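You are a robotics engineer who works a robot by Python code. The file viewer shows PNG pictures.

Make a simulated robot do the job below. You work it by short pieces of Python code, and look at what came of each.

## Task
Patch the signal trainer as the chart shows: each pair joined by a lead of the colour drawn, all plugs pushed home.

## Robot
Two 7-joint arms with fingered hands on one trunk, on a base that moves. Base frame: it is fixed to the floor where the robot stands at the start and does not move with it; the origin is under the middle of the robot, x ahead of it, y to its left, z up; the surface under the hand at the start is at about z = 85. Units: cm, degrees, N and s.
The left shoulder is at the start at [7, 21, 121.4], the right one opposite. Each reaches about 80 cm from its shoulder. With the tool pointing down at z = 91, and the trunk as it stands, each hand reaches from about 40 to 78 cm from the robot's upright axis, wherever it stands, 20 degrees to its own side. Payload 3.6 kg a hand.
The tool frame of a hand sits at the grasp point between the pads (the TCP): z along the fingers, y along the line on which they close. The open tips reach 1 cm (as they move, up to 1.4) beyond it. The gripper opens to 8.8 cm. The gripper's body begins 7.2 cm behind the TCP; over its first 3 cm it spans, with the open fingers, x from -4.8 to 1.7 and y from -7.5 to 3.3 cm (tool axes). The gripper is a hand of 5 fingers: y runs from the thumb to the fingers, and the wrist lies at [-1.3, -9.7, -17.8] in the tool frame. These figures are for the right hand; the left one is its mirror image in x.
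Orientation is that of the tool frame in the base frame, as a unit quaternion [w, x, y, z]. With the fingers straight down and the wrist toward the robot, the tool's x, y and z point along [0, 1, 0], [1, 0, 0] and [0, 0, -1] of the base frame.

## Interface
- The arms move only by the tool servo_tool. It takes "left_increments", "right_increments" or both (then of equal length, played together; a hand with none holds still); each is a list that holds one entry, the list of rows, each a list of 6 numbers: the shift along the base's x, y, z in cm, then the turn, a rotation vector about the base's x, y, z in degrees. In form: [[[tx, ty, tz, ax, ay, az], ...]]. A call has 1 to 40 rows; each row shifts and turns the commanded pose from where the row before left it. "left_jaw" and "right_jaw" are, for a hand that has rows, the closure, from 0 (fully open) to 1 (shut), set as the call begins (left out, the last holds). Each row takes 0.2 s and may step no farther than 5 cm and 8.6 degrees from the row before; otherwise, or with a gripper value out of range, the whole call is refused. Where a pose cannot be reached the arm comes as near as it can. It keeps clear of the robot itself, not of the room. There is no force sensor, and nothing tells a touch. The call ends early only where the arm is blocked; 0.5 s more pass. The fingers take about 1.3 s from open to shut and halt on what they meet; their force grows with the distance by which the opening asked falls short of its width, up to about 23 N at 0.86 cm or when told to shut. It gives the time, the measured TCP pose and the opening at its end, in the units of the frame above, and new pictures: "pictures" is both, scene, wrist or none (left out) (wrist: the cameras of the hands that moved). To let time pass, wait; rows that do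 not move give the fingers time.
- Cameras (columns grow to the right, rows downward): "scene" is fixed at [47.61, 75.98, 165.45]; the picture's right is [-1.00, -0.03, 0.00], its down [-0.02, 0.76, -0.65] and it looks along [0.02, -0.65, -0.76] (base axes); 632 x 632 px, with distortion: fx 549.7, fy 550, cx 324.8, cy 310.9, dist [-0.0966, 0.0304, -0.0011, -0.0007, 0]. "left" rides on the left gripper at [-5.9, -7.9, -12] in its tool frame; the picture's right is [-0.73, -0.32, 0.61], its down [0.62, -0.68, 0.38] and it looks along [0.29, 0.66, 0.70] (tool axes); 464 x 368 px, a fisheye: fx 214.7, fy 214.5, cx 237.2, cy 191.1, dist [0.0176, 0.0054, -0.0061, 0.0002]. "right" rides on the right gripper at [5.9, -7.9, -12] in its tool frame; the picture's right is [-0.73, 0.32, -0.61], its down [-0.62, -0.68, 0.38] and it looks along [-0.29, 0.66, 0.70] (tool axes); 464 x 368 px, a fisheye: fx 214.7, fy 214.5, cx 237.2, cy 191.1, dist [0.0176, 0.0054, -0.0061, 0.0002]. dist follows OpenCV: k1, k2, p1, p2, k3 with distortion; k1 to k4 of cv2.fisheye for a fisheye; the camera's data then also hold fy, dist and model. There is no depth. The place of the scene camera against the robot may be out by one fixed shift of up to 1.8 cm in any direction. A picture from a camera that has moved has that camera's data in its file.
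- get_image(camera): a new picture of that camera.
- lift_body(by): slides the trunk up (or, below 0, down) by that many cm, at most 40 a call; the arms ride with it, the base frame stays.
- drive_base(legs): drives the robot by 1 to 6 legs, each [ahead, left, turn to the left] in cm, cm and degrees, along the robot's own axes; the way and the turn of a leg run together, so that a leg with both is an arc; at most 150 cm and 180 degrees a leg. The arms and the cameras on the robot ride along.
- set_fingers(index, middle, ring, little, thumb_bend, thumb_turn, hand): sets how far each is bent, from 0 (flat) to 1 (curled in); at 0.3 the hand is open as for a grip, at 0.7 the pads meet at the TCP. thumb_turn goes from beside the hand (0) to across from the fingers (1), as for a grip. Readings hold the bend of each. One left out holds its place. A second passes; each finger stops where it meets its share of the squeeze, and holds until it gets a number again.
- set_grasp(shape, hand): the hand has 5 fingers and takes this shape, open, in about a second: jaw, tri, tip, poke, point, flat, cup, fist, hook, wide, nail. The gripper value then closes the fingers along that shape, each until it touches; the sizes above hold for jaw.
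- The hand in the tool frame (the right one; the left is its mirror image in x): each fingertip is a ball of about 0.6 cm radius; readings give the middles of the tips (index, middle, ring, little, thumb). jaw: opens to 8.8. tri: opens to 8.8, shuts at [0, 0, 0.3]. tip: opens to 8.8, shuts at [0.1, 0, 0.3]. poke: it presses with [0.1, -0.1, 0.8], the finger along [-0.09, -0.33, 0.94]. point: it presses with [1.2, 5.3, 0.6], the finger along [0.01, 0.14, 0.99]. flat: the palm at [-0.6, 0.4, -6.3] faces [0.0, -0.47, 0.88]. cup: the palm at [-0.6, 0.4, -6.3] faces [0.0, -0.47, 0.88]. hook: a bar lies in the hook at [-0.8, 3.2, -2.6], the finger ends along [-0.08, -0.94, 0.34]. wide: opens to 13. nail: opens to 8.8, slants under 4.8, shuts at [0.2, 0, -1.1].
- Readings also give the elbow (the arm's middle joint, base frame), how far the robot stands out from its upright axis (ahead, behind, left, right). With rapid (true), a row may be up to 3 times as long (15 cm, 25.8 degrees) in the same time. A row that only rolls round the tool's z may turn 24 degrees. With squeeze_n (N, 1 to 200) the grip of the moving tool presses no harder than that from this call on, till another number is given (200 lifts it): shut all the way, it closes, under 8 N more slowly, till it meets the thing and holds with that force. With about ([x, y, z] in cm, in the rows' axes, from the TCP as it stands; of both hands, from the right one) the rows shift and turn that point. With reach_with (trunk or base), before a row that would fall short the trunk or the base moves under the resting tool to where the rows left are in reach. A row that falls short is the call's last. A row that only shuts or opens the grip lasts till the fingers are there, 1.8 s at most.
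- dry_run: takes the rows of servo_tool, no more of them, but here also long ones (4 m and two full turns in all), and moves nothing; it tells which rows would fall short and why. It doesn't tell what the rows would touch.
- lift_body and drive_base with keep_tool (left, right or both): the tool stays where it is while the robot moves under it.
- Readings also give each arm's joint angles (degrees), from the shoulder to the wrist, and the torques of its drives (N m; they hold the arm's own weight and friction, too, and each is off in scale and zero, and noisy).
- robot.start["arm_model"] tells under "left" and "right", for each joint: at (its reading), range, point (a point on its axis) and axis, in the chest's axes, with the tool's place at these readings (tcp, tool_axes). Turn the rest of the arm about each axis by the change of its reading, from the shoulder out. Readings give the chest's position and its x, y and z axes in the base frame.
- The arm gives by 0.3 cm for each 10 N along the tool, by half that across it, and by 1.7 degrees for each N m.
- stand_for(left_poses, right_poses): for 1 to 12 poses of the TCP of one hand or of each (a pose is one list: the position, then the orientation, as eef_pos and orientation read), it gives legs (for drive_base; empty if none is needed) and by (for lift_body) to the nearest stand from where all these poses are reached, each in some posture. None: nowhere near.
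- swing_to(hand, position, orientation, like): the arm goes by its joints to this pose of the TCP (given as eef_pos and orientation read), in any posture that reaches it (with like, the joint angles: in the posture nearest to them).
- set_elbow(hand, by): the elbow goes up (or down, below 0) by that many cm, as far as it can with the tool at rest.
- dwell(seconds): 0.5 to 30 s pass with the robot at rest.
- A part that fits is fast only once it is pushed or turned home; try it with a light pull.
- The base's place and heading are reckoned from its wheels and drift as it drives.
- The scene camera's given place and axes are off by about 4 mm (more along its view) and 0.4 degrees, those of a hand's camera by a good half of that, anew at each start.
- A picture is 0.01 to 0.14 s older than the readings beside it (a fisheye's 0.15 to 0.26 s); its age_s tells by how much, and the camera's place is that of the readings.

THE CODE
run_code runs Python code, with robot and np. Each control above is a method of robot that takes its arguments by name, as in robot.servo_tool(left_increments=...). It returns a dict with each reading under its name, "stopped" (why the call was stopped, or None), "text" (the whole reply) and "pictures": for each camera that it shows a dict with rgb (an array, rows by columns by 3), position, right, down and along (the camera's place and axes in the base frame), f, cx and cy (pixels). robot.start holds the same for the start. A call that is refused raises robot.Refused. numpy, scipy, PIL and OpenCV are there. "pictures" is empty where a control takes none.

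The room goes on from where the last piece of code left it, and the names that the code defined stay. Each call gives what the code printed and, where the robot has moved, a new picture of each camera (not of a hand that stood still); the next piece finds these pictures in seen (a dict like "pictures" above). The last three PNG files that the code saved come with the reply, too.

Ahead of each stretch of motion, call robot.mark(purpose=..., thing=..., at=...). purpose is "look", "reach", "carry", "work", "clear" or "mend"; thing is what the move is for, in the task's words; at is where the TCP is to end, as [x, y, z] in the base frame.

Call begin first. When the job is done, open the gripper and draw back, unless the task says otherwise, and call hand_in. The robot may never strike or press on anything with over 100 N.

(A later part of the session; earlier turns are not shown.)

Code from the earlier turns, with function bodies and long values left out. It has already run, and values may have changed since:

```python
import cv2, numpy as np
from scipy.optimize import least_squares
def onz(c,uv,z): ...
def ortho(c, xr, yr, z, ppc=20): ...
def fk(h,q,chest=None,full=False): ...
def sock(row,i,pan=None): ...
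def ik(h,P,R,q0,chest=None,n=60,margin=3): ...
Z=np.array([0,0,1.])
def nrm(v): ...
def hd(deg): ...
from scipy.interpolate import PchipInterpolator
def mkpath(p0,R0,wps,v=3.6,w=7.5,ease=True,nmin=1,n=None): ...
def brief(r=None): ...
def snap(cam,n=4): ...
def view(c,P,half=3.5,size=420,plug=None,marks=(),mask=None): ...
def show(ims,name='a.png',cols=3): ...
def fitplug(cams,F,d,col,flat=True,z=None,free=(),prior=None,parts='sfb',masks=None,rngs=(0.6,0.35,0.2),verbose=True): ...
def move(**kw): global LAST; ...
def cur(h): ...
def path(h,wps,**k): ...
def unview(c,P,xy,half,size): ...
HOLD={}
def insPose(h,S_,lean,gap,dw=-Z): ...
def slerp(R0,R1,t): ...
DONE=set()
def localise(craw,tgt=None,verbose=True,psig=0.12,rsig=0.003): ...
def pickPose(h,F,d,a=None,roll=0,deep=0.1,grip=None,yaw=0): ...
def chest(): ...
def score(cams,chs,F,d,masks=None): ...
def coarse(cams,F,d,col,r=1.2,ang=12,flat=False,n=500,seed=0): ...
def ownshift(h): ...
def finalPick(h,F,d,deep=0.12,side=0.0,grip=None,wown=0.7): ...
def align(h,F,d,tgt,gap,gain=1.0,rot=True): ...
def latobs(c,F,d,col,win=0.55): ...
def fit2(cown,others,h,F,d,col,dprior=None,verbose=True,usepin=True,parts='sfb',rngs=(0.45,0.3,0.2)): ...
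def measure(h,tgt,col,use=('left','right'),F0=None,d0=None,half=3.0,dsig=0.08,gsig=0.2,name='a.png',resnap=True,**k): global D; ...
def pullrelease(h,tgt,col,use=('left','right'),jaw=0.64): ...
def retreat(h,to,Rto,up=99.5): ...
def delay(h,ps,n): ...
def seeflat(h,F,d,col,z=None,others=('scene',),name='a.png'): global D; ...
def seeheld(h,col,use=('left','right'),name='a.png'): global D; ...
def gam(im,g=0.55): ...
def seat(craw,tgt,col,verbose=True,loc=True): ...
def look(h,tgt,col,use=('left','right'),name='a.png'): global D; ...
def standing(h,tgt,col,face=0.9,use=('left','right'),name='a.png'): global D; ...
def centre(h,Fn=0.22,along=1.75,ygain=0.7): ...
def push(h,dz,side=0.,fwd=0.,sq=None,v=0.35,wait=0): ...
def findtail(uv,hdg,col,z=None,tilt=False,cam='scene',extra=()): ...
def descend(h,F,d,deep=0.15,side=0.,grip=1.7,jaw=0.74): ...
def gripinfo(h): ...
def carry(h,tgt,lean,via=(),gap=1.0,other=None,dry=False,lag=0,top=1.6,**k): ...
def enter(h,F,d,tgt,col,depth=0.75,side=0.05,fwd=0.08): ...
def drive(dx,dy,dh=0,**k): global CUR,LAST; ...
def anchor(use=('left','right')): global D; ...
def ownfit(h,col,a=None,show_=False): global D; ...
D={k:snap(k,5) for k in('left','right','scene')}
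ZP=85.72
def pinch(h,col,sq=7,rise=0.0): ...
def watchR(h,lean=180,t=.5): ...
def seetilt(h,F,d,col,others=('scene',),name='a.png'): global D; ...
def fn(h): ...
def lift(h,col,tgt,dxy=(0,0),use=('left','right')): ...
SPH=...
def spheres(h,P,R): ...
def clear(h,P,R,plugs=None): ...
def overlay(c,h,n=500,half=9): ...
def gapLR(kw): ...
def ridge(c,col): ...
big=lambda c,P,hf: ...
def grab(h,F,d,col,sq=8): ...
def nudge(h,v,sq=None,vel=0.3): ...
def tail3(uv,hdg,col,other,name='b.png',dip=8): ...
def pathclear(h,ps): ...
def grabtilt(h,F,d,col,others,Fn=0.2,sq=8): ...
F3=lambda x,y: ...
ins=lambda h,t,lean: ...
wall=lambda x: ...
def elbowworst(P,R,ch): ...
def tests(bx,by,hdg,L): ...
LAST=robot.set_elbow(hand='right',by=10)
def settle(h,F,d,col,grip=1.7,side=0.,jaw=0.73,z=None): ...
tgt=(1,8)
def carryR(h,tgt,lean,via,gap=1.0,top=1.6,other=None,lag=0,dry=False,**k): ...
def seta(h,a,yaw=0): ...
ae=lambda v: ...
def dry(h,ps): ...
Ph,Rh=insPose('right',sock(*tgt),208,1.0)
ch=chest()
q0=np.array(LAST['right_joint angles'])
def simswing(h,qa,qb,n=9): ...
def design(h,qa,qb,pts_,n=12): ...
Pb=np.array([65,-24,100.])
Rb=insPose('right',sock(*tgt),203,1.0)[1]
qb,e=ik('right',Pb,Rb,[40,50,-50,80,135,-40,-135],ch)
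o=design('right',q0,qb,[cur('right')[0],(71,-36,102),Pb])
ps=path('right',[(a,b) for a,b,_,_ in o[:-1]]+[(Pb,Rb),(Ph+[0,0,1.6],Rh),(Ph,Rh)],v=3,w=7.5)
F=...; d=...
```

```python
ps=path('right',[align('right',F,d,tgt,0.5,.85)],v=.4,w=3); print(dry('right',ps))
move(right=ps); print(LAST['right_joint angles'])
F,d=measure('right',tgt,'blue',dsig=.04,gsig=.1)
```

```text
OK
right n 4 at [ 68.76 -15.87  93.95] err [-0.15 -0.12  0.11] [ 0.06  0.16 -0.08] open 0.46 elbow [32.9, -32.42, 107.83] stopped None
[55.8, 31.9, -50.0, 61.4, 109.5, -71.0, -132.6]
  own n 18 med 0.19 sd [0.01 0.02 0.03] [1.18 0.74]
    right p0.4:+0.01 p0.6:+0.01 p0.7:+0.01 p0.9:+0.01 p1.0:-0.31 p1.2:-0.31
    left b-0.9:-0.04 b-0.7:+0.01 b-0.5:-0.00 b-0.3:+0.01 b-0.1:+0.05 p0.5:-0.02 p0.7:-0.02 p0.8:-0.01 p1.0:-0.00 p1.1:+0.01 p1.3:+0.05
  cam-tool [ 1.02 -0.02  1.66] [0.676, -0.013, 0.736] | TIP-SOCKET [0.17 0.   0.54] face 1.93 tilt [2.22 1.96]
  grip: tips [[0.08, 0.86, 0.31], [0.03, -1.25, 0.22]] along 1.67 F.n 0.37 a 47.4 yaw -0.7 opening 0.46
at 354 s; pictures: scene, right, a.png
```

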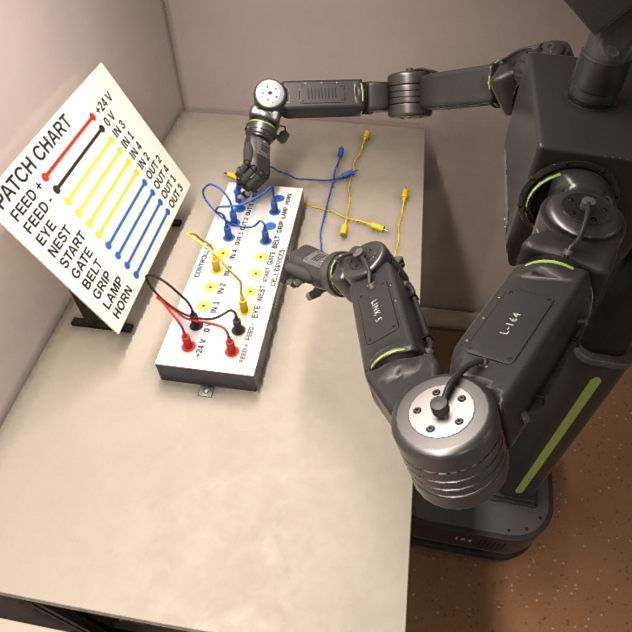

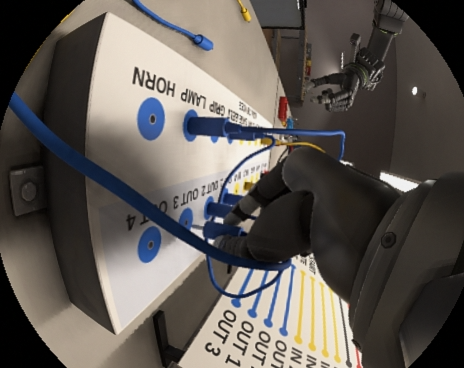

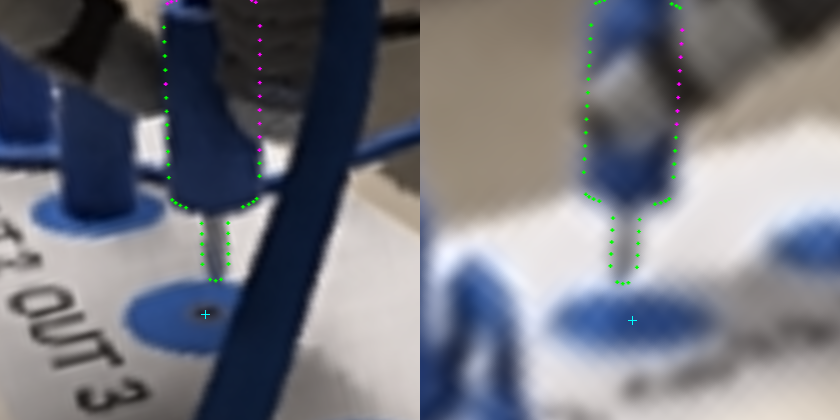

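```python
enter('right',F,d,tgt,'blue',depth=0.75,side=0.0,fwd=0.12)
```

```text
torques before [11.25, 2.03, 3.18, 1.91] tool [-0.29 -0.28  3.82]
right n 5 at [ 68.61 -15.73  92.84] err [-0.24 -0.04  0.29] [ 0.06  0.16 -0.08] open 0.46 elbow [32.76, -32.09, 107.24] stopped None
  gap by top rim [(-0.5, 0.84, 12), (0.5, 0.7, 1)] view hdg 58
  gap by top rim [(-0.5, 0.84, 9), (0.5, 1.02, 4)] view hdg -50
  tips [[0.08, 0.86, 0.31], [-0.19, -1.22, 0.3]] torques [9.26, 2.72, 2.25, 1.91] tips-socket [[-0.72, 0.71, 2.46], [0.38, -1.07, 2.61]] tool [-0.48 -0.14  2.71]
at 356 s; pictures: scene, right, a.png
```

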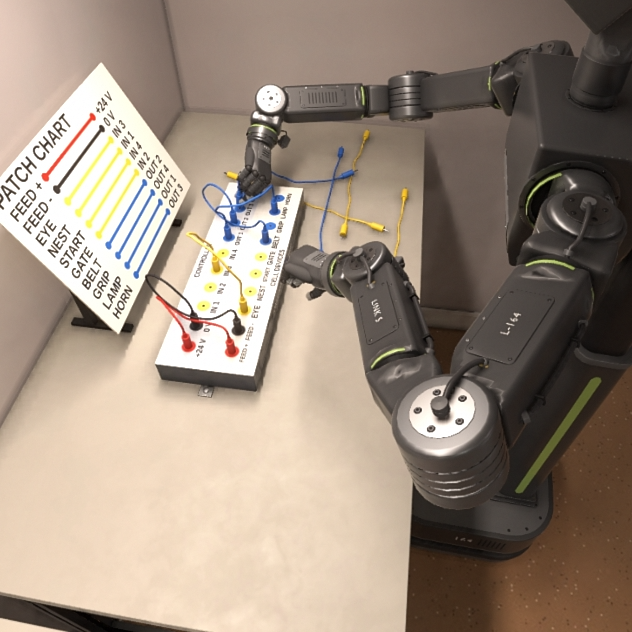

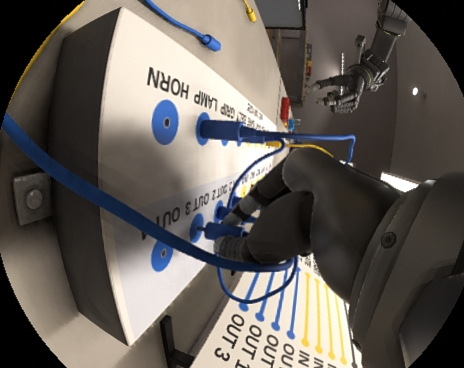

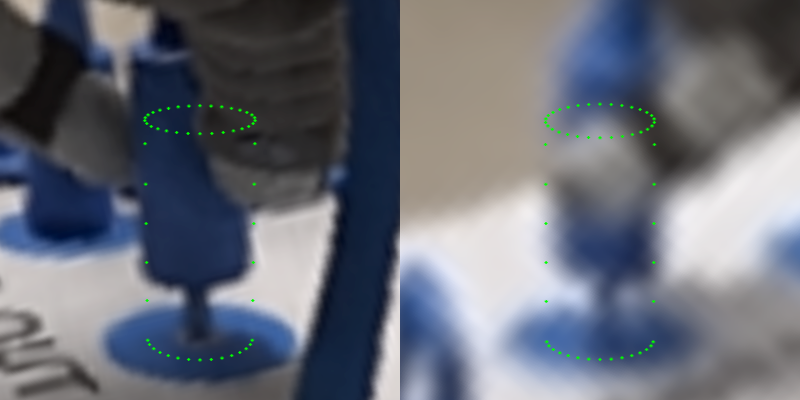

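```python
def press(h,pre,v,vel=.35):
    p,R=cur(h); a=p+np.array(pre,float)
    move(**{h:[(a,R)]+mkpath(a,R,[(p+np.array(v,float),R)],v=vel),h+'_jaw':1.0},squeeze_n=200)
press('right',[.14,-.03,-.05],[.38,-.22,-1.45])
look('right',tgt,'blue')
```

```text
right n 7 at [ 68.93 -15.75  91.69] err [-0.3   0.17  0.59] [ 0.49  0.11 -0.14] open 0.15 elbow [33.36, -31.36, 107.0] stopped None
  gap by top rim [(-0.5, 0.0, 36), (0.5, -0.08, 0)] view hdg 59
  gap by top rim [(-0.5, -0.06, 10), (0.5, 0.08, 6)] view hdg -50
  tips [[0.04, 1.05, 0.45], [-0.18, -0.83, 0.26]] torques [7.74, 4.69, 1.57, 0.46] tips-socket [[-0.43, 0.79, 1.38], [0.45, -0.89, 1.61]] tool [-0.21 -0.29  1.69]
at 357 s; pictures: scene, right, a.png
```

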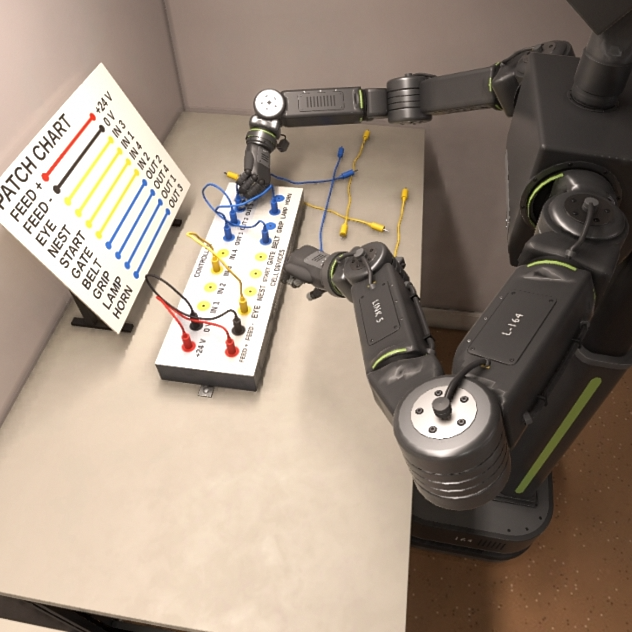

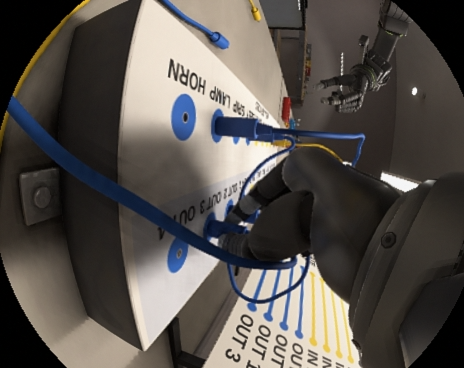

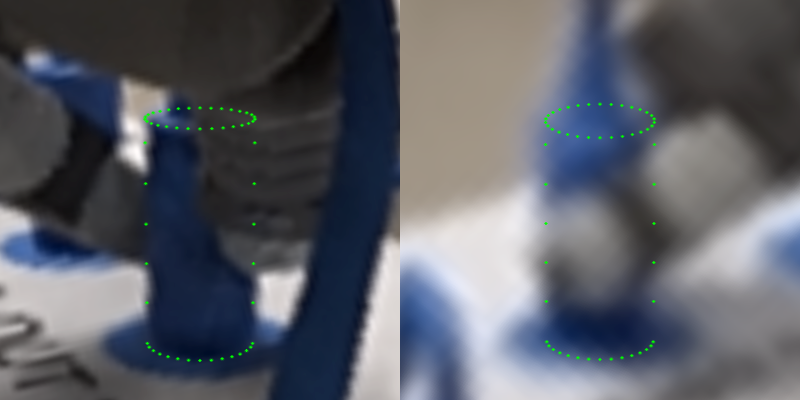

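```python
push('right',0.25,0.04,0.03); print(LAST['right_joint torques'][:4])
pullrelease('right',tgt,'blue',jaw=0.67); DONE.add(tgt)
cs=localise(snap('scene',3)); cl=localise(snap('left',5))
show([gam(view(c,np.array([52,-28,88.]),20,620),.9) for c in (cs,cl)],'b.png')
```

```text
right n 1 at [ 68.95 -15.81  91.64] err [-0.32  0.13  0.79] [ 0.34  0.07 -0.08] open 0.14 elbow [33.44, -31.18, 106.91] stopped None
[6.58, 5.28, 0.43, -0.61]
right n 4 at [ 68.99 -15.84  91.86] err [-0.12  0.01  0.06] [-0.07  0.24 -0.11] open 0.22 elbow [33.08, -31.58, 107.13] stopped None
 pull torques [12.32, 5.53, 4.35, 2.29]
right n 1 at [ 69.05 -15.95  92.05] err [-0.06 -0.1   0.25] [-0.03  0.25 -0.21] open 2.95 elbow [33.08, -31.58, 107.13] stopped None
  gap by top rim [(-0.5, -0.04, 32), (0.5, -0.06, 29)] view hdg 59
  gap by top rim [(-0.5, -0.04, 12), (0.5, 0.04, 5)] view hdg -50
  tips [[-0.04, 2.11, 0.34], [-0.01, -2.13, 0.37]] torques [11.38, 2.82, 3.73, 2.44] tips-socket [[-0.85, 1.67, 1.67], [1.06, -2.11, 1.52]] tool [-0.14 -0.34  1.83]
scene 6 sockets; own [ 0.05 -0.04  0.02] [-0.03 -0.03  0.01] rms 0.05 target []
left 6 sockets; own [0.06 0.04 0.03] [-0.17  0.01 -0.12] rms 0.07 target []
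at 361 s; pictures: scene, right, a.png, b.png
```

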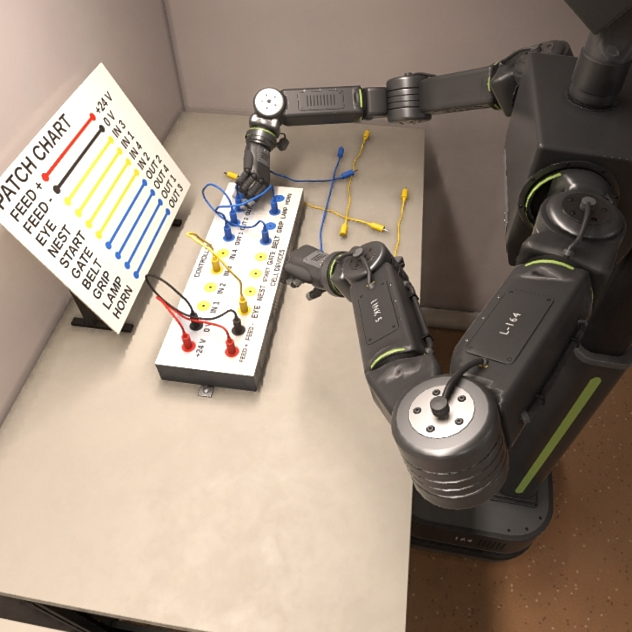

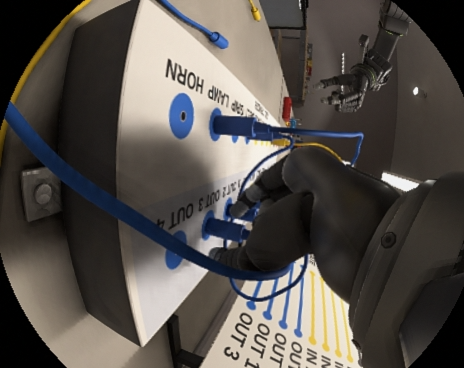

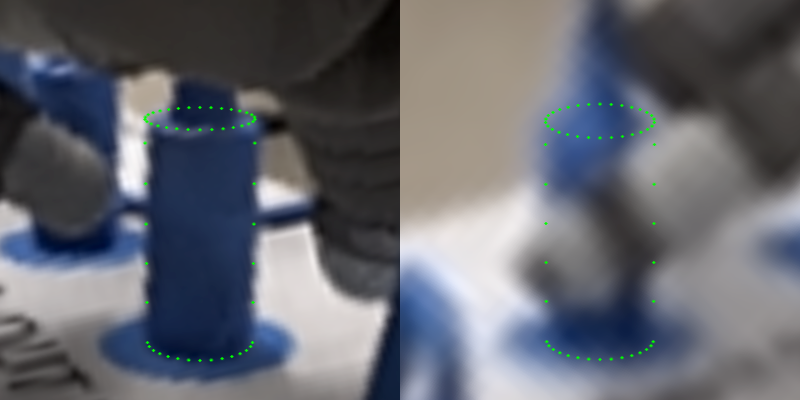

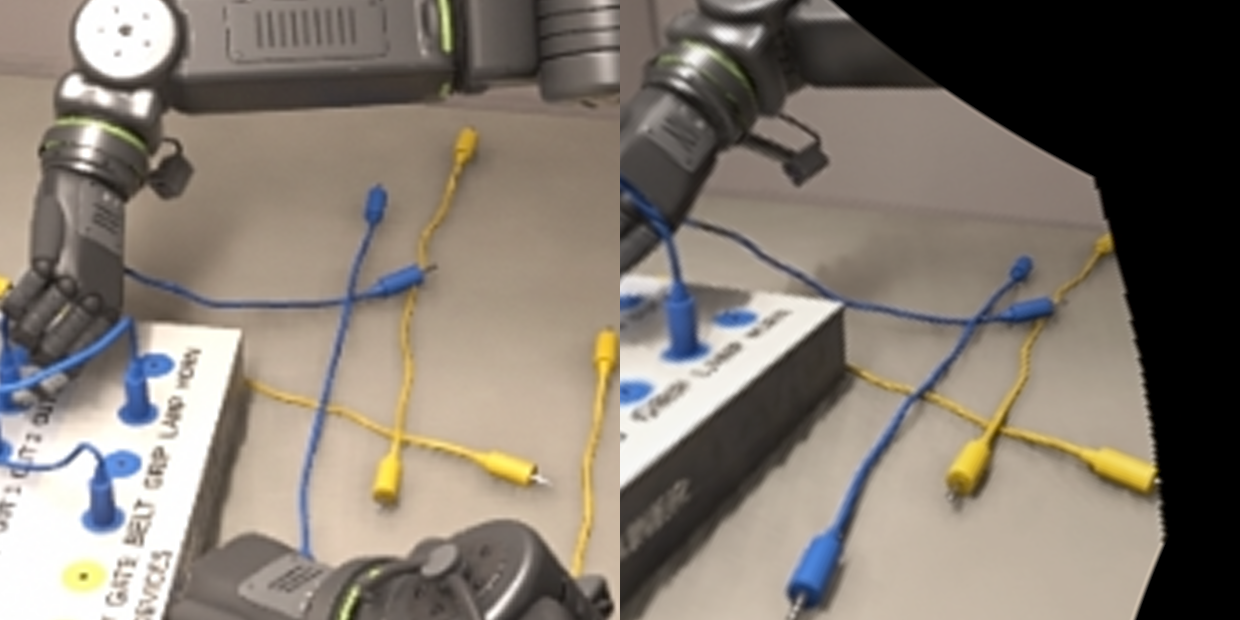

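```python
F,d,im=findtail((346,175.5),-145,'blue',z=85.95)
F,d=fitplug([cs,cl],F,d,'blue',flat=False,prior=lambda F,d:[(F[2]-85.95)/.2,d[2]/.15],rngs=(.5,.3,.25)); print('dip %.1f'%np.degrees(np.arcsin(d[2])))
FT,dT=F.copy(),d.copy()
def orth(c,x0,x1,y0,y1,z,ppc=30,marks=()):
    im=gam(ortho(c,(x0,x1),(y0,y1),z,ppc),.9).copy()
    for x in range(int(np.ceil(x0/2)*2),int(x1),2): cv2.putText(im,str(x),(2,int((x1-x)*ppc)+4),0,.4,(255,255,255),1)
    for y in range(int(np.ceil(y0/2)*2),int(y1),2): cv2.putText(im,str(y),(int((y1-y)*ppc)-10,12),0,.4,(255,255,255),1)
    for m,r in marks: cv2.circle(im,(int((y1-m[1])*ppc),int((x1-m[0])*ppc)),int(r*ppc),(0,255,0),1)
    return im
Pk,Rk=pickPose('left',F,d,a=38); X=spheres('left',Pk,Rk)
mk=[(x,r) for x,r in zip(X,SPH[:,3]) if x[2]-r<86.2]
show([orth(c,38,56,-42,-24,85.3,marks=mk) for c in (cs,cl)],'a.png')
show([view(c,F-1.3*d,4,400,plug=(F,d)) for c in (cs,cl)],'b.png')
```

```text
F [ 44.94 -35.16  85.95] d [-0.802, -0.597, -0.0] hdg -143.3 {} n [38] med px [0.1] sd [0.04 0.05 0.  ] [1.93 0.17]
F [ 44.99 -34.79  86.23] d [-0.79, -0.613, 0.01] hdg -142.2 {} n [38, 38] med px [0.09, 0.12] sd [0.05 0.1  0.07] [3.11 2.32]
dip 0.6
at 361 s; pictures: a.png, b.png
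```

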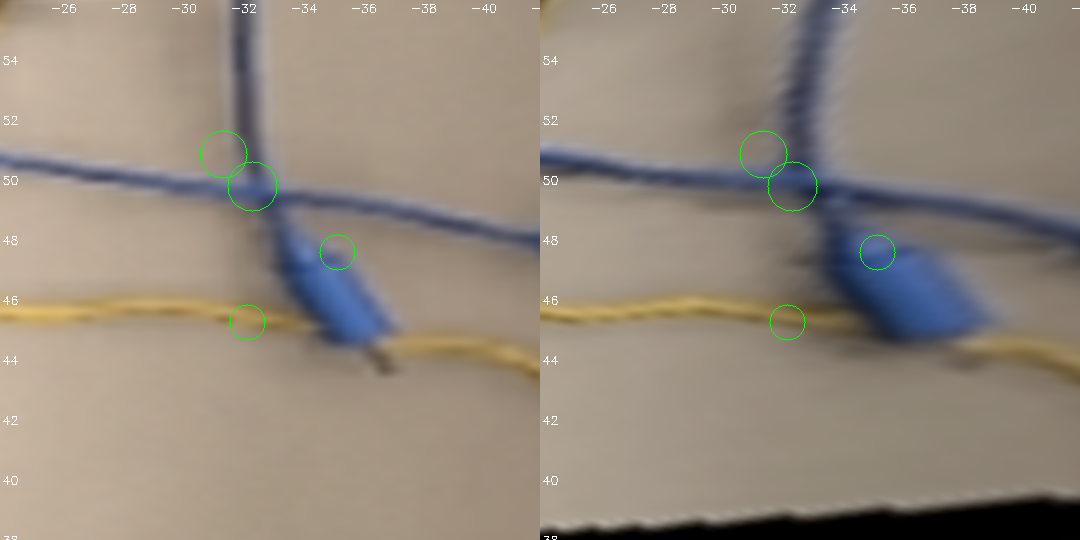

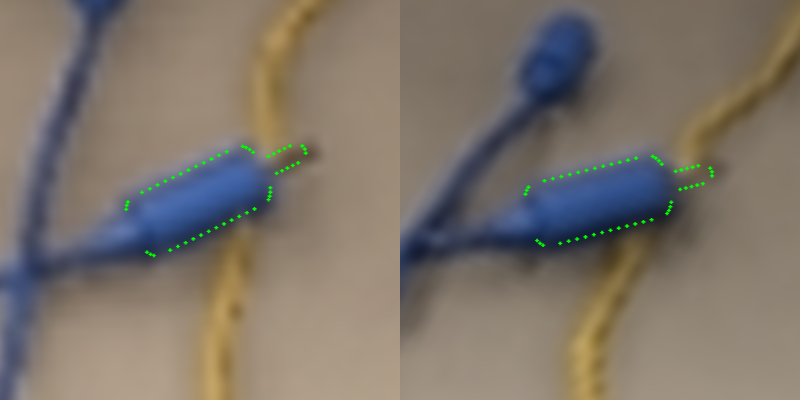

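```python
cl=localise(snap('left',8)); cs=localise(snap('scene',3)); cr=localise(snap('right',5))
p_=onz(cl,unview(cl,np.array([52,-28,88.]),20,620,(813-620,570)) if False else [373,143],ZP)[0]; print(p_)
F,d=coarse([cl,cr],p_+1.35*hd(88),hd(88),'blue',r=.8,ang=12,flat=True,n=400)
F,d=fitplug([cl,cr],F,d,'blue',z=ZP,rngs=(.4,.3,.2)); FC,dC=F.copy(),d.copy()
show([view(cl,F-1.3*d,4,400,plug=(F,d)),view(cr,F-1.3*d,4,400,plug=(F,d)),gam(view(cl,np.array([49.7,-32.3,85.6]),3.5,400),.7),gam(view(cs,np.array([49.7,-32.3,85.6]),3.5,400),.7)],cols=4)
```

```text
left 6 sockets; own [0.06 0.04 0.02] [-0.18  0.01 -0.12] rms 0.07 target []
scene 6 sockets; own [ 0.03 -0.02  0.03] [-0.02 -0.02  0.02] rms 0.04 target []
right 1 sockets; own [-0.07 -0.02 -0.03] [ 0.01 -0.03 -0.01] rms 0.02 target []
[52.81 -5.18 85.72]
F [51.56 -4.15 85.72] d [-0.043, 0.999, -0.022] hdg 92.5 {} n [38, 37] med px [0.11, 0.12] sd [0.02 0.03 0.  ] [0.64 0.51]
at 361 s; pictures: a.png
```

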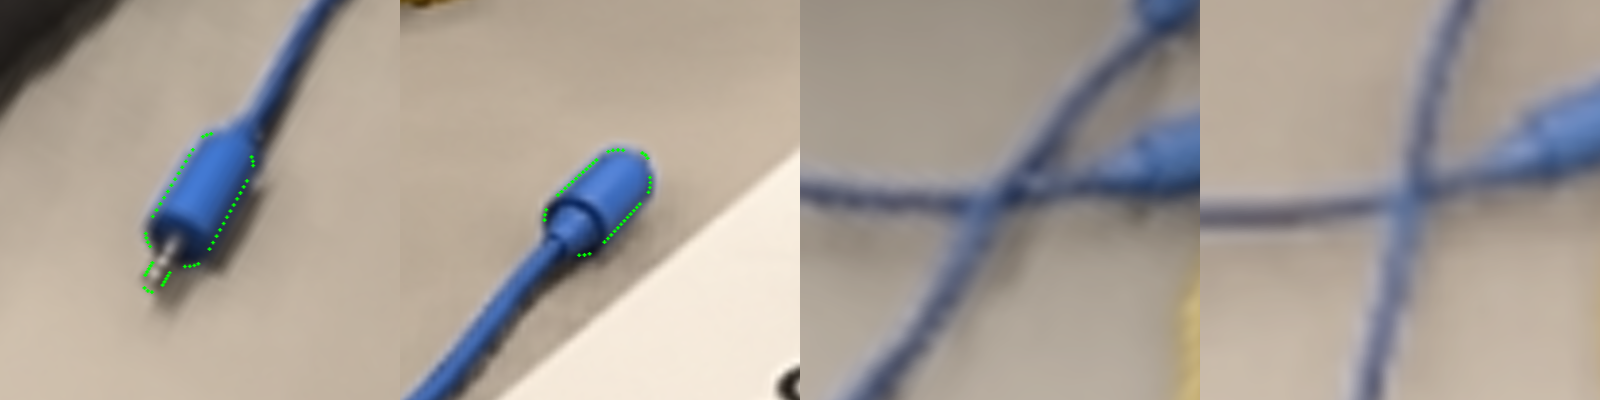

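```python
Pk,Rk=pickPose('right',FC,dC,a=38); print(clear('right',Pk,Rk))
p,R=cur('right')
psR=path('right',[(p+[-2.6,-1.5,1.8],R),(np.array([61.5,-21,99.]),slerp(R,Rk,.15)),(np.array([54,-17,99.]),slerp(R,Rk,.6)),(Pk+[-.3,-1.5,6],Rk),(Pk+[0,0,1.4],Rk)],v=3.6)
pathclear('right',psR[:8]); print(len(psR),dry('right',psR),gapLR(dict(left=[cur('left')],right=psR)))
```

```text
panel 2.09 mR | table 0.44 pL tips -0.07 -0.07 | plug 6.46 mL-(0, 8)
[ 67.9 -16.5  92.6] panel 1.67 tT | table 7.55 pI tips 6.73 6.64 | plug 0.95 tI-(1, 8)
[ 65.7 -17.9  94.4] panel 3.38 tT | table 9.00 tI tips 8.54 8.35 | plug 0.91 pI-(0, 8)
[ 63.7 -19.7  96.9] panel 5.80 tT | table 9.00 tI tips 11.24 10.77 | plug 3.50 tI-(0, 8)
[ 62.  -20.9  98.8] panel 7.56 tT | table 9.00 tI tips 13.24 12.53 | plug 5.53 tI-(0, 8)
[ 60.7 -21.   99. ] panel 7.62 tT | table 9.00 tI tips 13.53 12.59 | plug 5.88 tI-(0, 8)
[ 59.5 -20.8  99. ] panel 7.52 tT | table 9.00 tI tips 13.61 12.49 | plug 6.06 tI-(0, 8)
[ 58.4 -20.4  99. ] panel 7.43 tT | table 9.00 tI tips 13.68 12.40 | plug 6.26 tI-(0, 8)
[ 57.4 -20.   99. ] panel 7.37 tT | table 9.00 tI tips 13.74 12.34 | plug 6.48 tI-(0, 8)
22 OK 20.2
at 361 s; pictures: scene
```

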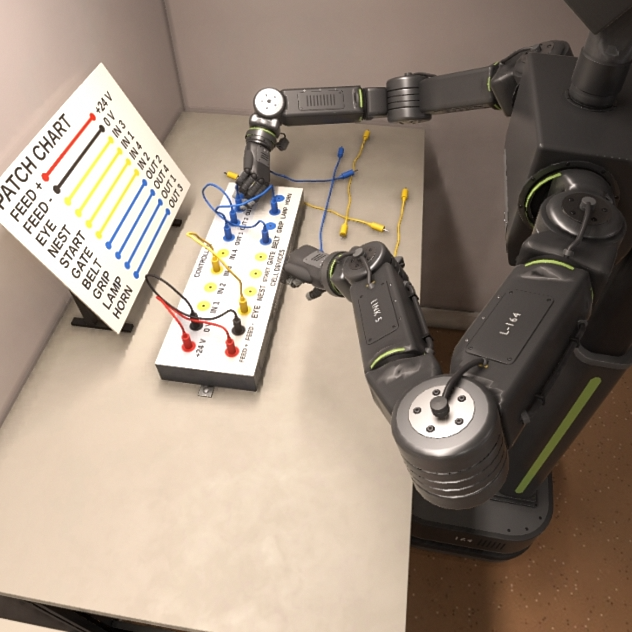

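```python
psR=path('right',[(p+[-2.3,-1.7,1.9],R),(np.array([61.5,-22,99.]),slerp(R,Rk,.15)),(np.array([54,-17.5,99.]),slerp(R,Rk,.6)),(Pk+[-.3,-1.5,6],Rk),(Pk+[0,0,1.4],Rk)],v=3.6)
assert dry('right',psR)=='OK'
robot.mark(purpose="reach",thing="plug of the fourth blue lead",at=Pk.tolist())
move(right=psR,right_jaw=.68); brief()
F,d=seeflat('right',FC,dC,'blue',others=('left',))
CS=[localise(snap(k,6),verbose=False) for k in('scene','left')]
show([gam(view(c,np.array([66,-20,94.]),14,620),.85) for c in CS],'b.png')
```

```text
right n 22 at [51.64 -6.18 87.36] err [-0.06 -0.08  0.09] [ 0.38  0.24 -0.36] open 2.82 elbow [20.61, -38.43, 104.61] stopped None
t 366.4 stopped None base [8.92, 7.58, -10.0] chest z 121.47
left [53.75, 14.08, 98.86] open 2.65 q [87.8, 70.4, -110.6, 142.6, 15.6, -45.2, 69.0] elbow [37.4, 52.72, 120.01]
right [51.23, -6.65, 87.36] open 2.82 q [32.5, 51.8, -62.2, 117.1, 43.2, -36.7, 62.9] elbow [20.61, -38.43, 104.61]
F [51.65 -4.14 85.72] d [-0.024, 1.0, -0.0] hdg 91.4 {} n [22] med px [0.15] sd [0.02 0.02 0.  ] [0.96 0.17]
  ownshift [-0.09 -0.06  0.13] yaw off 0.7
at 366 s; pictures: scene, right, a.png, b.png
```

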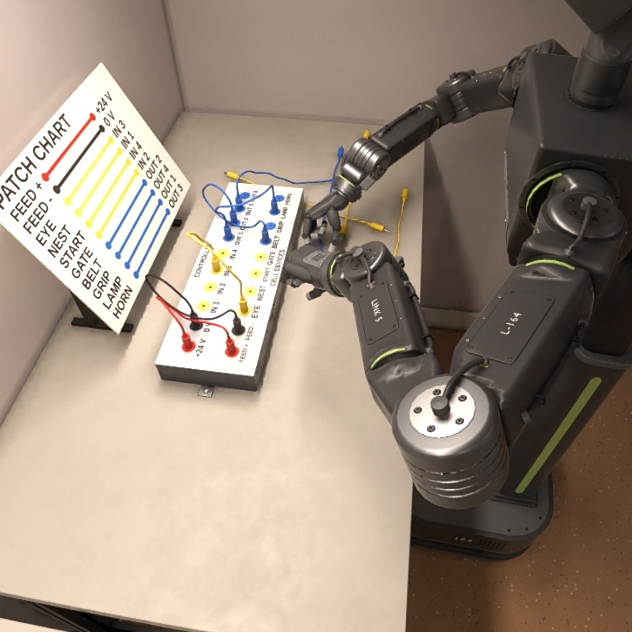

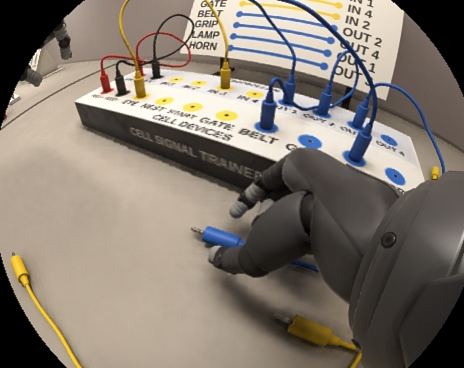

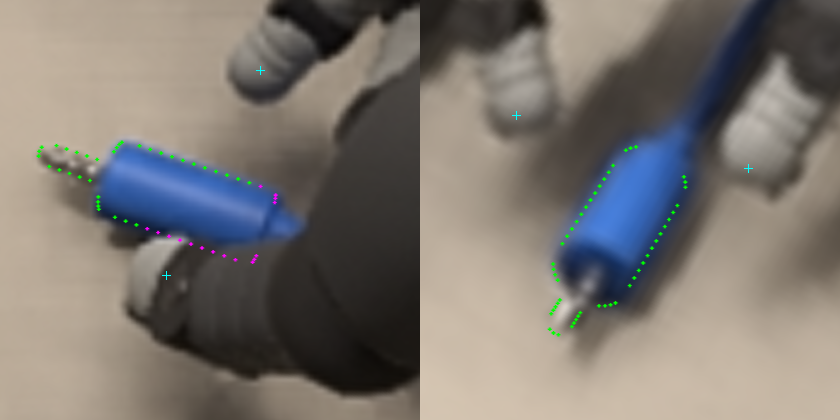

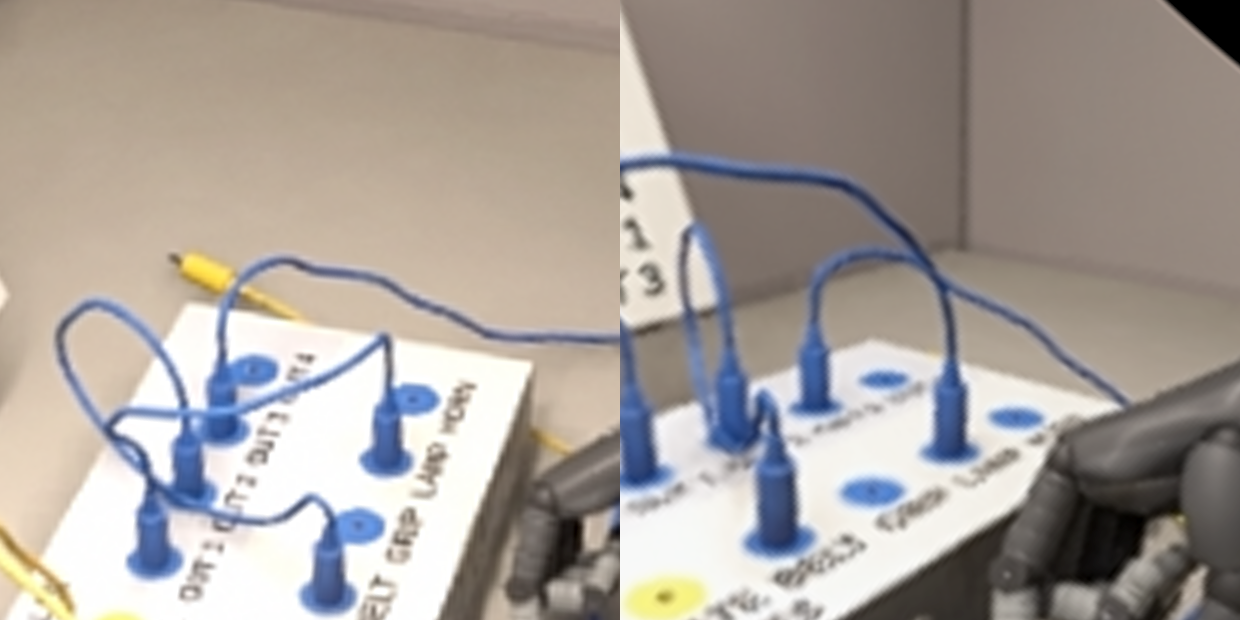

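```python
def vray(c,Pc,half,size,xy):
    C_=c['position'];a=nrm(np.array(Pc,float)-C_);r_=nrm(np.cross(a,Z));dn=np.cross(a,r_);Dd=np.linalg.norm(Pc-C_);k=size/2/half
    xy=np.atleast_2d(np.array(xy,float)); v=a*Dd+((xy[:,0]-size/2)/k)[:,None]*r_+((xy[:,1]-size/2)/k)[:,None]*dn
    return v/np.linalg.norm(v,axis=1)[:,None]
def trace(c1,p1,c2,p2,Pc,half,size):
    p2=np.array(p2,float); t=np.linspace(0,len(p2)-1,300); q2=np.c_[np.interp(t,range(len(p2)),p2[:,0]),np.interp(t,range(len(p2)),p2[:,1])]
    V2=vray(c2,Pc,half,size,q2); out=[]
    for v in vray(c1,Pc,half,size,p1):
        b=c2['position']-c1['position']; n=np.cross(v,V2); e=np.abs(n@b)/np.linalg.norm(n,axis=1)
        js=[j for j in range(len(e)) if e[j]<.35 and (j==0 or e[j]<=e[j-1]) and (j==len(e)-1 or e[j]<e[j+1])]
        out.append([(c1['position']+v*(np.cross(b,V2[j])@n[j])/(n[j]@n[j])).round(1).tolist() for j in js])
    return out
for o in trace(CS[0],[(222,340),(232,295),(260,268),(295,262),(330,272),(380,280),(420,303),(490,333)],CS[1],[(195,330),(195,310),(200,280),(225,257),(270,252),(310,268),(340,292),(400,320),(440,355),(500,402)],np.array([66,-20,94.]),14,620): print(o)
```

```text
[[69.2, -15.9, 94.9]]
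[[69.0, -17.3, 96.4]]
[[68.1, -19.3, 96.5]]
[[67.0, -21.5, 95.5]]
[[65.7, -23.3, 93.8]]
[[63.8, -26.3, 91.5]]
[[61.9, -26.8, 90.1]]
[]
at 366 s; pictures: none, as the robot has not moved
```

```python
D['right']=snap('right',5); localise(D['right'],verbose=False)
F,d=grab('right',F,d,'blue'); tgt=(1,9)
if LAST['right_opening']<1.5 and 0.05<fn('right')<0.45:
    F,d=lift('right','blue',tgt,(0.2,-0.5))
```

```text
settle 0 to go [ 0.24  0.2  -1.48] rem 1.48
right n 5 at [51.93 -5.79 85.99] err [-0.01  0.09  0.2 ] [ 0.38  0.24 -0.36] open 2.54 elbow [20.67, -37.85, 103.87] stopped None
  settle 1 to go [ 0.11 -0.13 -0.  ] rem 0.00
  grip: tips [[-0.03, 1.7, 0.3], [-0.03, -1.93, 0.26]] along 1.62 F.n 0.30 a 37.1 yaw 0.3 opening 2.54
[85.73 85.77]
right n 1 at [51.92 -5.77 85.99] err [-0.02  0.11  0.2 ] [ 0.38  0.24 -0.36] open 1.14 elbow [20.67, -37.85, 103.87] stopped None
  grip: tips [[-0.04, 1.11, 0.38], [0.06, -1.29, 0.32]] along 1.44 F.n 0.22 a 37.1 yaw 3.7 opening 1.14
right n 7 at [52.1  -6.3  90.44] err [-0.05  0.09  0.15] [ 0.38  0.24 -0.36] open 0.91 elbow [20.8, -39.08, 105.18] stopped None
  F [51.93 -4.64 90.22] cam-tool [1.22 0.05 1.16] [0.829, 0.013, 0.559]
  grip: tips [[0.11, 1.04, 0.34], [0.08, -1.25, 0.34]] along 1.40 F.n 0.28 a 34.0 yaw 0.8 opening 0.91
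at 371 s; pictures: scene, right, a.png
```

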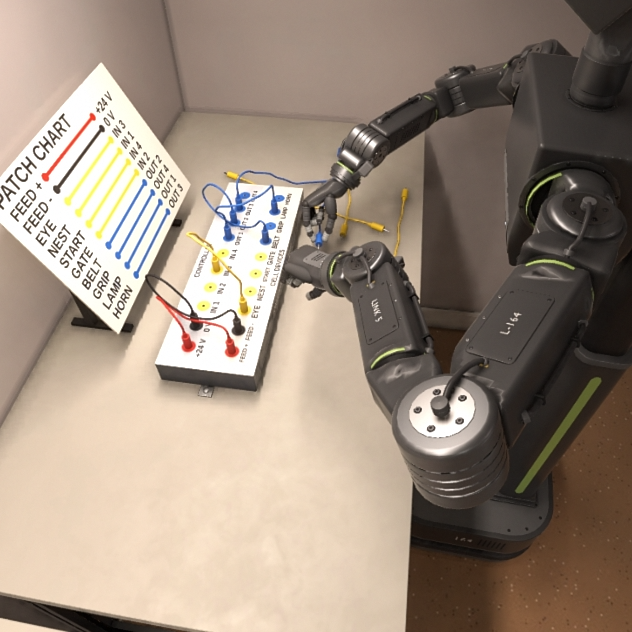

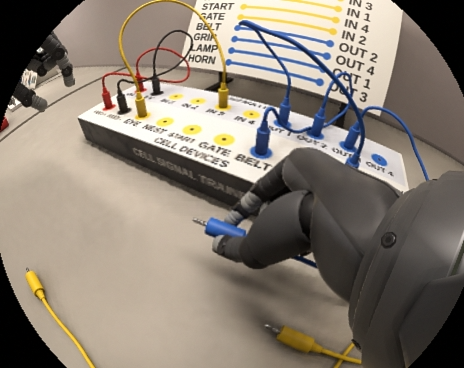

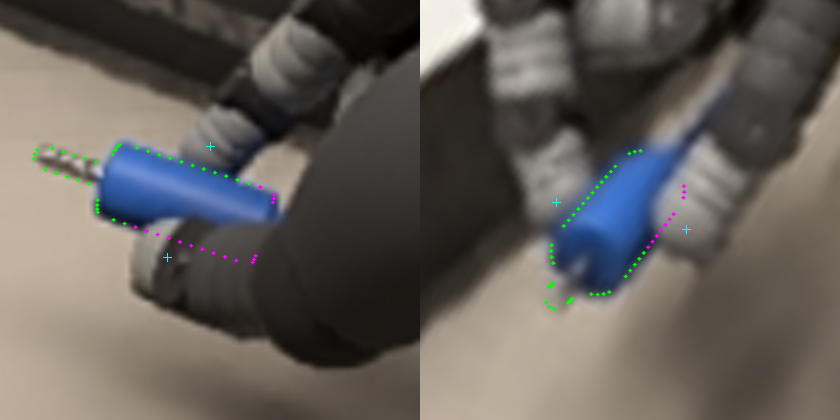

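```python
p,R0=cur('right'); Ph,Rh=insPose('right',sock(*tgt),187,1.0); print(clear('right',Ph-[0,0,2.4],Rh))
ps=path('right',[(np.array([53.5,-10,98.]),slerp(R0,Rh,.45)),(np.array([57,-19.5,97.5]),slerp(R0,Rh,.95)),(np.array([62,-21,95.2]),Rh),(Ph+[-1.8,-.2,.3],Rh),(Ph,Rh)],v=2.6,w=6.5)
pathclear('right',ps[::3]+ps[-3:]); r=dry('right',ps); print(len(ps),r)
if r=='OK':
    robot.mark(purpose="carry",thing="blue plug to OUT4",at=Ph.tolist()); move(right=ps); brief()
    F,d=measure('right',tgt,'blue')
```

```text
panel 0.86 tI | table 6.25 pI tips 5.83 5.88 | plug 1.48 tI-(1, 8)
[52.2 -6.5 90.9] panel 2.93 pI | table 5.60 pR tips 4.99 4.88 | plug 5.66 mL-(0, 8)
[52.5 -7.3 94.5] panel 5.16 tI | table 9.00 tI tips 8.87 8.13 | plug 6.70 mL-(0, 8)
[53.  -8.6 97.2] panel 7.46 tI | table 9.00 tI tips 11.78 10.60 | plug 7.92 tI-(0, 6)
[ 53.6 -10.3  98. ] panel 7.88 tT | table 9.00 tI tips 12.70 11.34 | plug 8.46 tI-(0, 6)
[ 54.2 -13.   98. ] panel 7.17 tT | table 9.00 tI tips 12.62 11.36 | plug 7.43 tI-(0, 8)
[ 55.2 -16.3  97.8] panel 6.65 tT | table 9.00 tI tips 12.32 11.44 | plug 6.13 tI-(0, 8)
[ 56.8 -19.2  97.5] panel 6.54 tT | table 9.00 tI tips 11.79 11.51 | plug 5.36 tI-(0, 8)
[ 63.  -20.9  95. ] panel 4.12 tI | table 9.00 tI tips 9.09 9.14 | plug 2.40 pI-(0, 8)
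[ 68.4 -20.1  94.1] panel 3.26 tI | table 8.65 pI tips 8.23 8.28 | plug 1.49 tI-(1, 8)
[ 65.5 -20.5  94.6] panel 3.73 tI | table 9.00 tI tips 8.70 8.75 | plug 2.10 pI-(0, 8)
[ 67.4 -20.2  94.3] panel 3.42 tI | table 8.81 pI tips 8.39 8.44 | plug 2.02 tI-(1, 8)
[ 68.4 -20.1  94.1] panel 3.26 tI | table 8.65 pI tips 8.23 8.28 | plug 1.49 tI-(1, 8)
25 OK
right n 25 at [ 68.23 -20.03  94.3 ] err [-0.15  0.06  0.17] [ 0.31  0.29 -0.44] open 1.12 elbow [26.79, -38.98, 110.51] stopped None
t 376.8 stopped None base [8.92, 7.58, -10.0] chest z 121.59
left [53.89, 14.22, 98.92] open 2.65 q [87.4, 70.3, -110.7, 142.6, 14.9, -45.2, 69.2] elbow [37.43, 52.66, 120.15]
right [67.76, -20.57, 94.3] open 1.12 q [56.4, 50.0, -68.6, 82.6, 121.8, -33.7, -129.3] elbow [26.79, -38.98, 110.51]
  own n 20 med 0.13 sd [0.02 0.02 0.02] [1.15 1.44]
    right p0.2:-0.05 p0.5:+0.20 p0.8:-0.01 p1.0:-0.00 p1.1:+0.01 p1.3:+0.01
    left b-0.5:-0.00 b-0.3:+0.01 b-0.1:+0.03 p0.5:+0.00 p0.6:-0.01 p0.8:-0.02 p0.9:-0.01 p1.1:+0.01 p1.2:-0.01
  cam-tool [ 1.27 -0.02  1.  ] [0.864, 0.021, 0.504] | TIP-SOCKET [-0.32  0.07  1.22] face 2.61 tilt [-3.81  0.39]
  grip: tips [[0.11, 1.04, 0.34], [0.13, -1.22, 0.19]] along 1.37 F.n 0.23 a 30.3 yaw 1.2 opening 1.12
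at 377 s; pictures: scene, right, a.png
```

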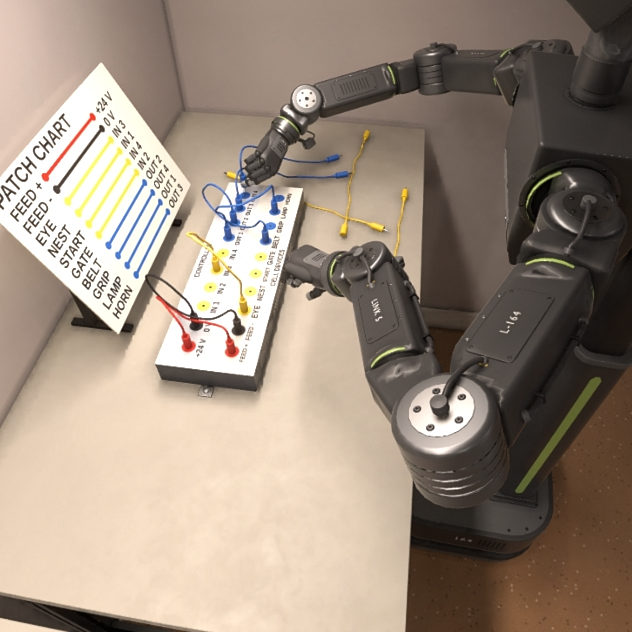

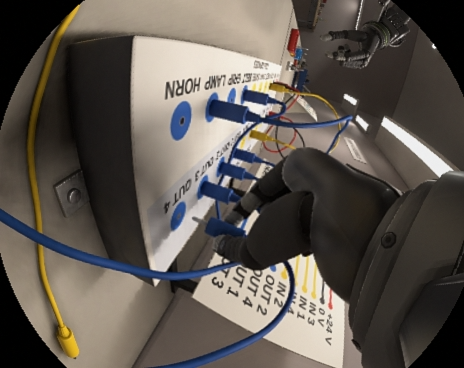

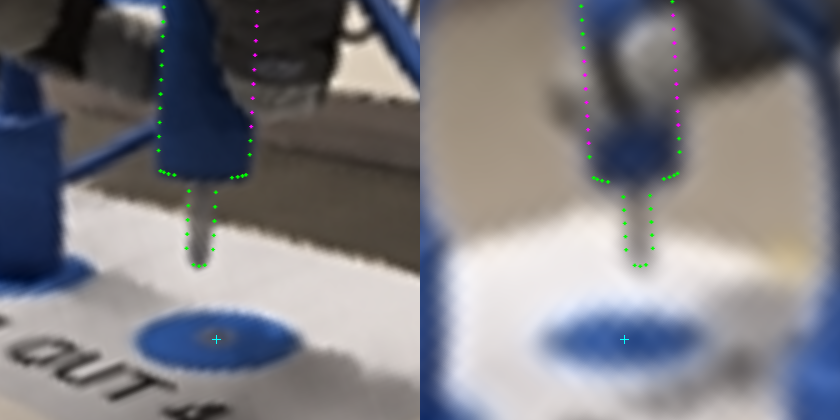

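```python
move(right=path('right',[align('right',F,d,tgt,0.3,.7)],v=.4,w=3))
F,d=measure('right',tgt,'blue',dsig=.03,gsig=.06)
```

```text
right n 4 at [ 68.35 -20.18  93.3 ] err [-0.21 -0.04  0.1 ] [ 0.19  0.46 -0.34] open 1.14 elbow [26.48, -38.43, 109.59] stopped None
  own n 21 med 0.24 sd [0.02 0.01 0.02] [0.71 0.87]
    right p0.2:-0.07 p0.4:-0.00 p0.5:+0.01 p0.7:+0.01 p0.8:+0.01 p1.0:-0.01 p1.1:+0.01 p1.3:-0.00
    left b-0.5:-0.02 b-0.3:+0.04 b-0.1:+0.02 p0.5:-0.01 p0.6:-0.00 p0.8:-0.00 p0.9:-0.00 p1.1:+0.00 p1.2:+0.00
  cam-tool [ 1.22 -0.    1.01] [0.864, 0.03, 0.503] | TIP-SOCKET [-0.02 -0.01  0.28] face 1.68 tilt [-1.42  0.55]
  grip: tips [[0.11, 1.04, 0.34], [-0.05, -1.22, 0.3]] along 1.38 F.n 0.26 a 30.2 yaw 1.7 opening 1.14
at 378 s; pictures: scene, right, a.png
```

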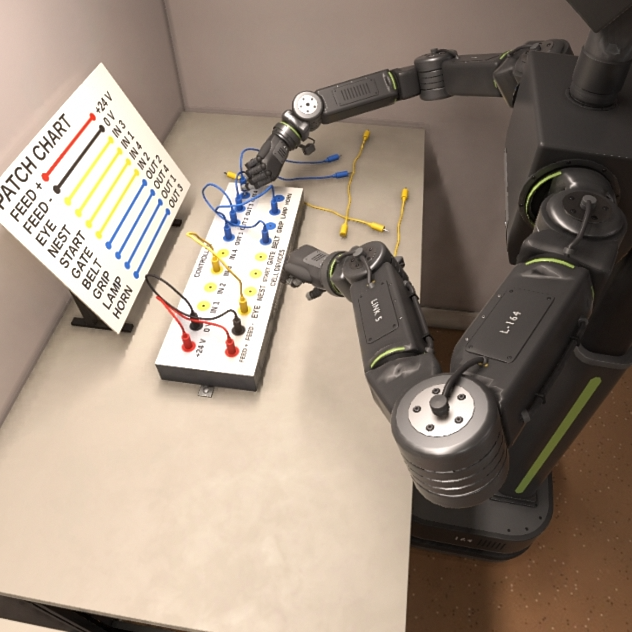

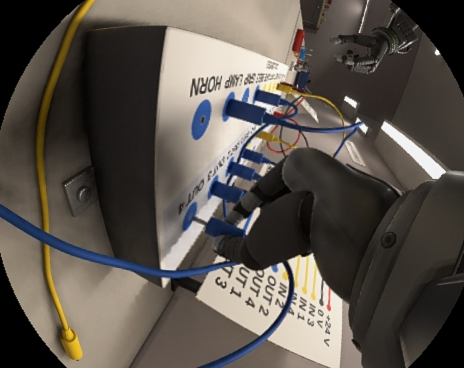

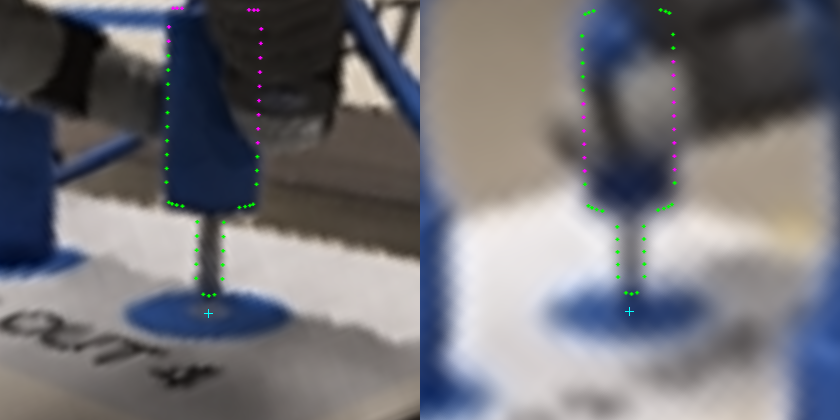

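```python
enter('right',F,d,tgt,'blue',depth=0.85,side=0.1,fwd=0.03)
```

```text
torques before [9.22, 4.73, 5.5, 1.48] tool [-0.21 -0.02  3.26]
right n 5 at [ 68.43 -20.21  92.38] err [-0.19  0.01  0.31] [ 0.05  0.14 -0.29] open 1.01 elbow [26.8, -38.32, 109.12] stopped None
  gap by top rim [(-0.5, 0.78, 20), (0.5, -0.2, 1)] view hdg 38
  gap by top rim [(-0.5, 0.84, 10), (0.5, 0.38, 2)] view hdg -54
  tips [[0.11, 1.04, 0.34], [-0.05, -1.08, 0.19]] torques [8.39, 4.91, 3.74, 1.46] tips-socket [[-0.07, 0.91, 1.95], [0.14, -1.2, 2.21]] tool [-0.18 -0.15  2.25]
at 380 s; pictures: scene, right, a.png
```

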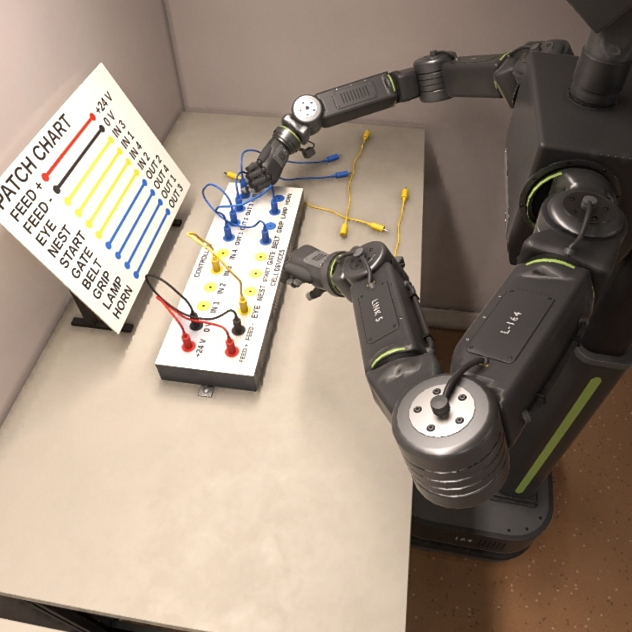

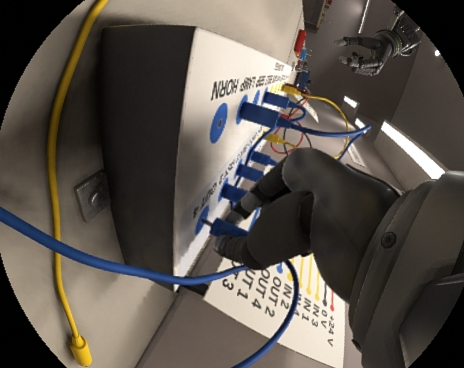

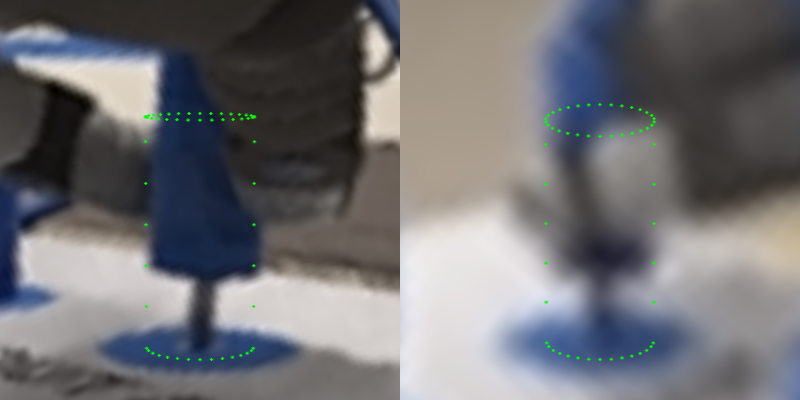

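```python
press('right',[-.08,.03,-.05],[0.0,-.24,-1.5])
look('right',tgt,'blue')
```

```text
right n 7 at [ 68.42 -20.23  91.27] err [-0.2   0.23  0.7 ] [ 0.32 -0.04 -0.28] open 0.82 elbow [26.83, -37.62, 108.21] stopped None
  gap by top rim [(-0.5, -0.24, 12), (0.5, -0.06, 0)] view hdg 37
  gap by top rim [(-0.5, -0.14, 10), (0.5, 1.0, 2)] view hdg -54
  tips [[0.11, 0.91, 0.33], [-0.11, -0.88, 0.13]] torques [3.74, 6.42, 0.53, -0.81] tips-socket [[-0.2, 0.84, 0.86], [-0.03, -0.94, 1.18]] tool [-0.31 -0.08  1.14]
at 382 s; pictures: scene, right, a.png
```

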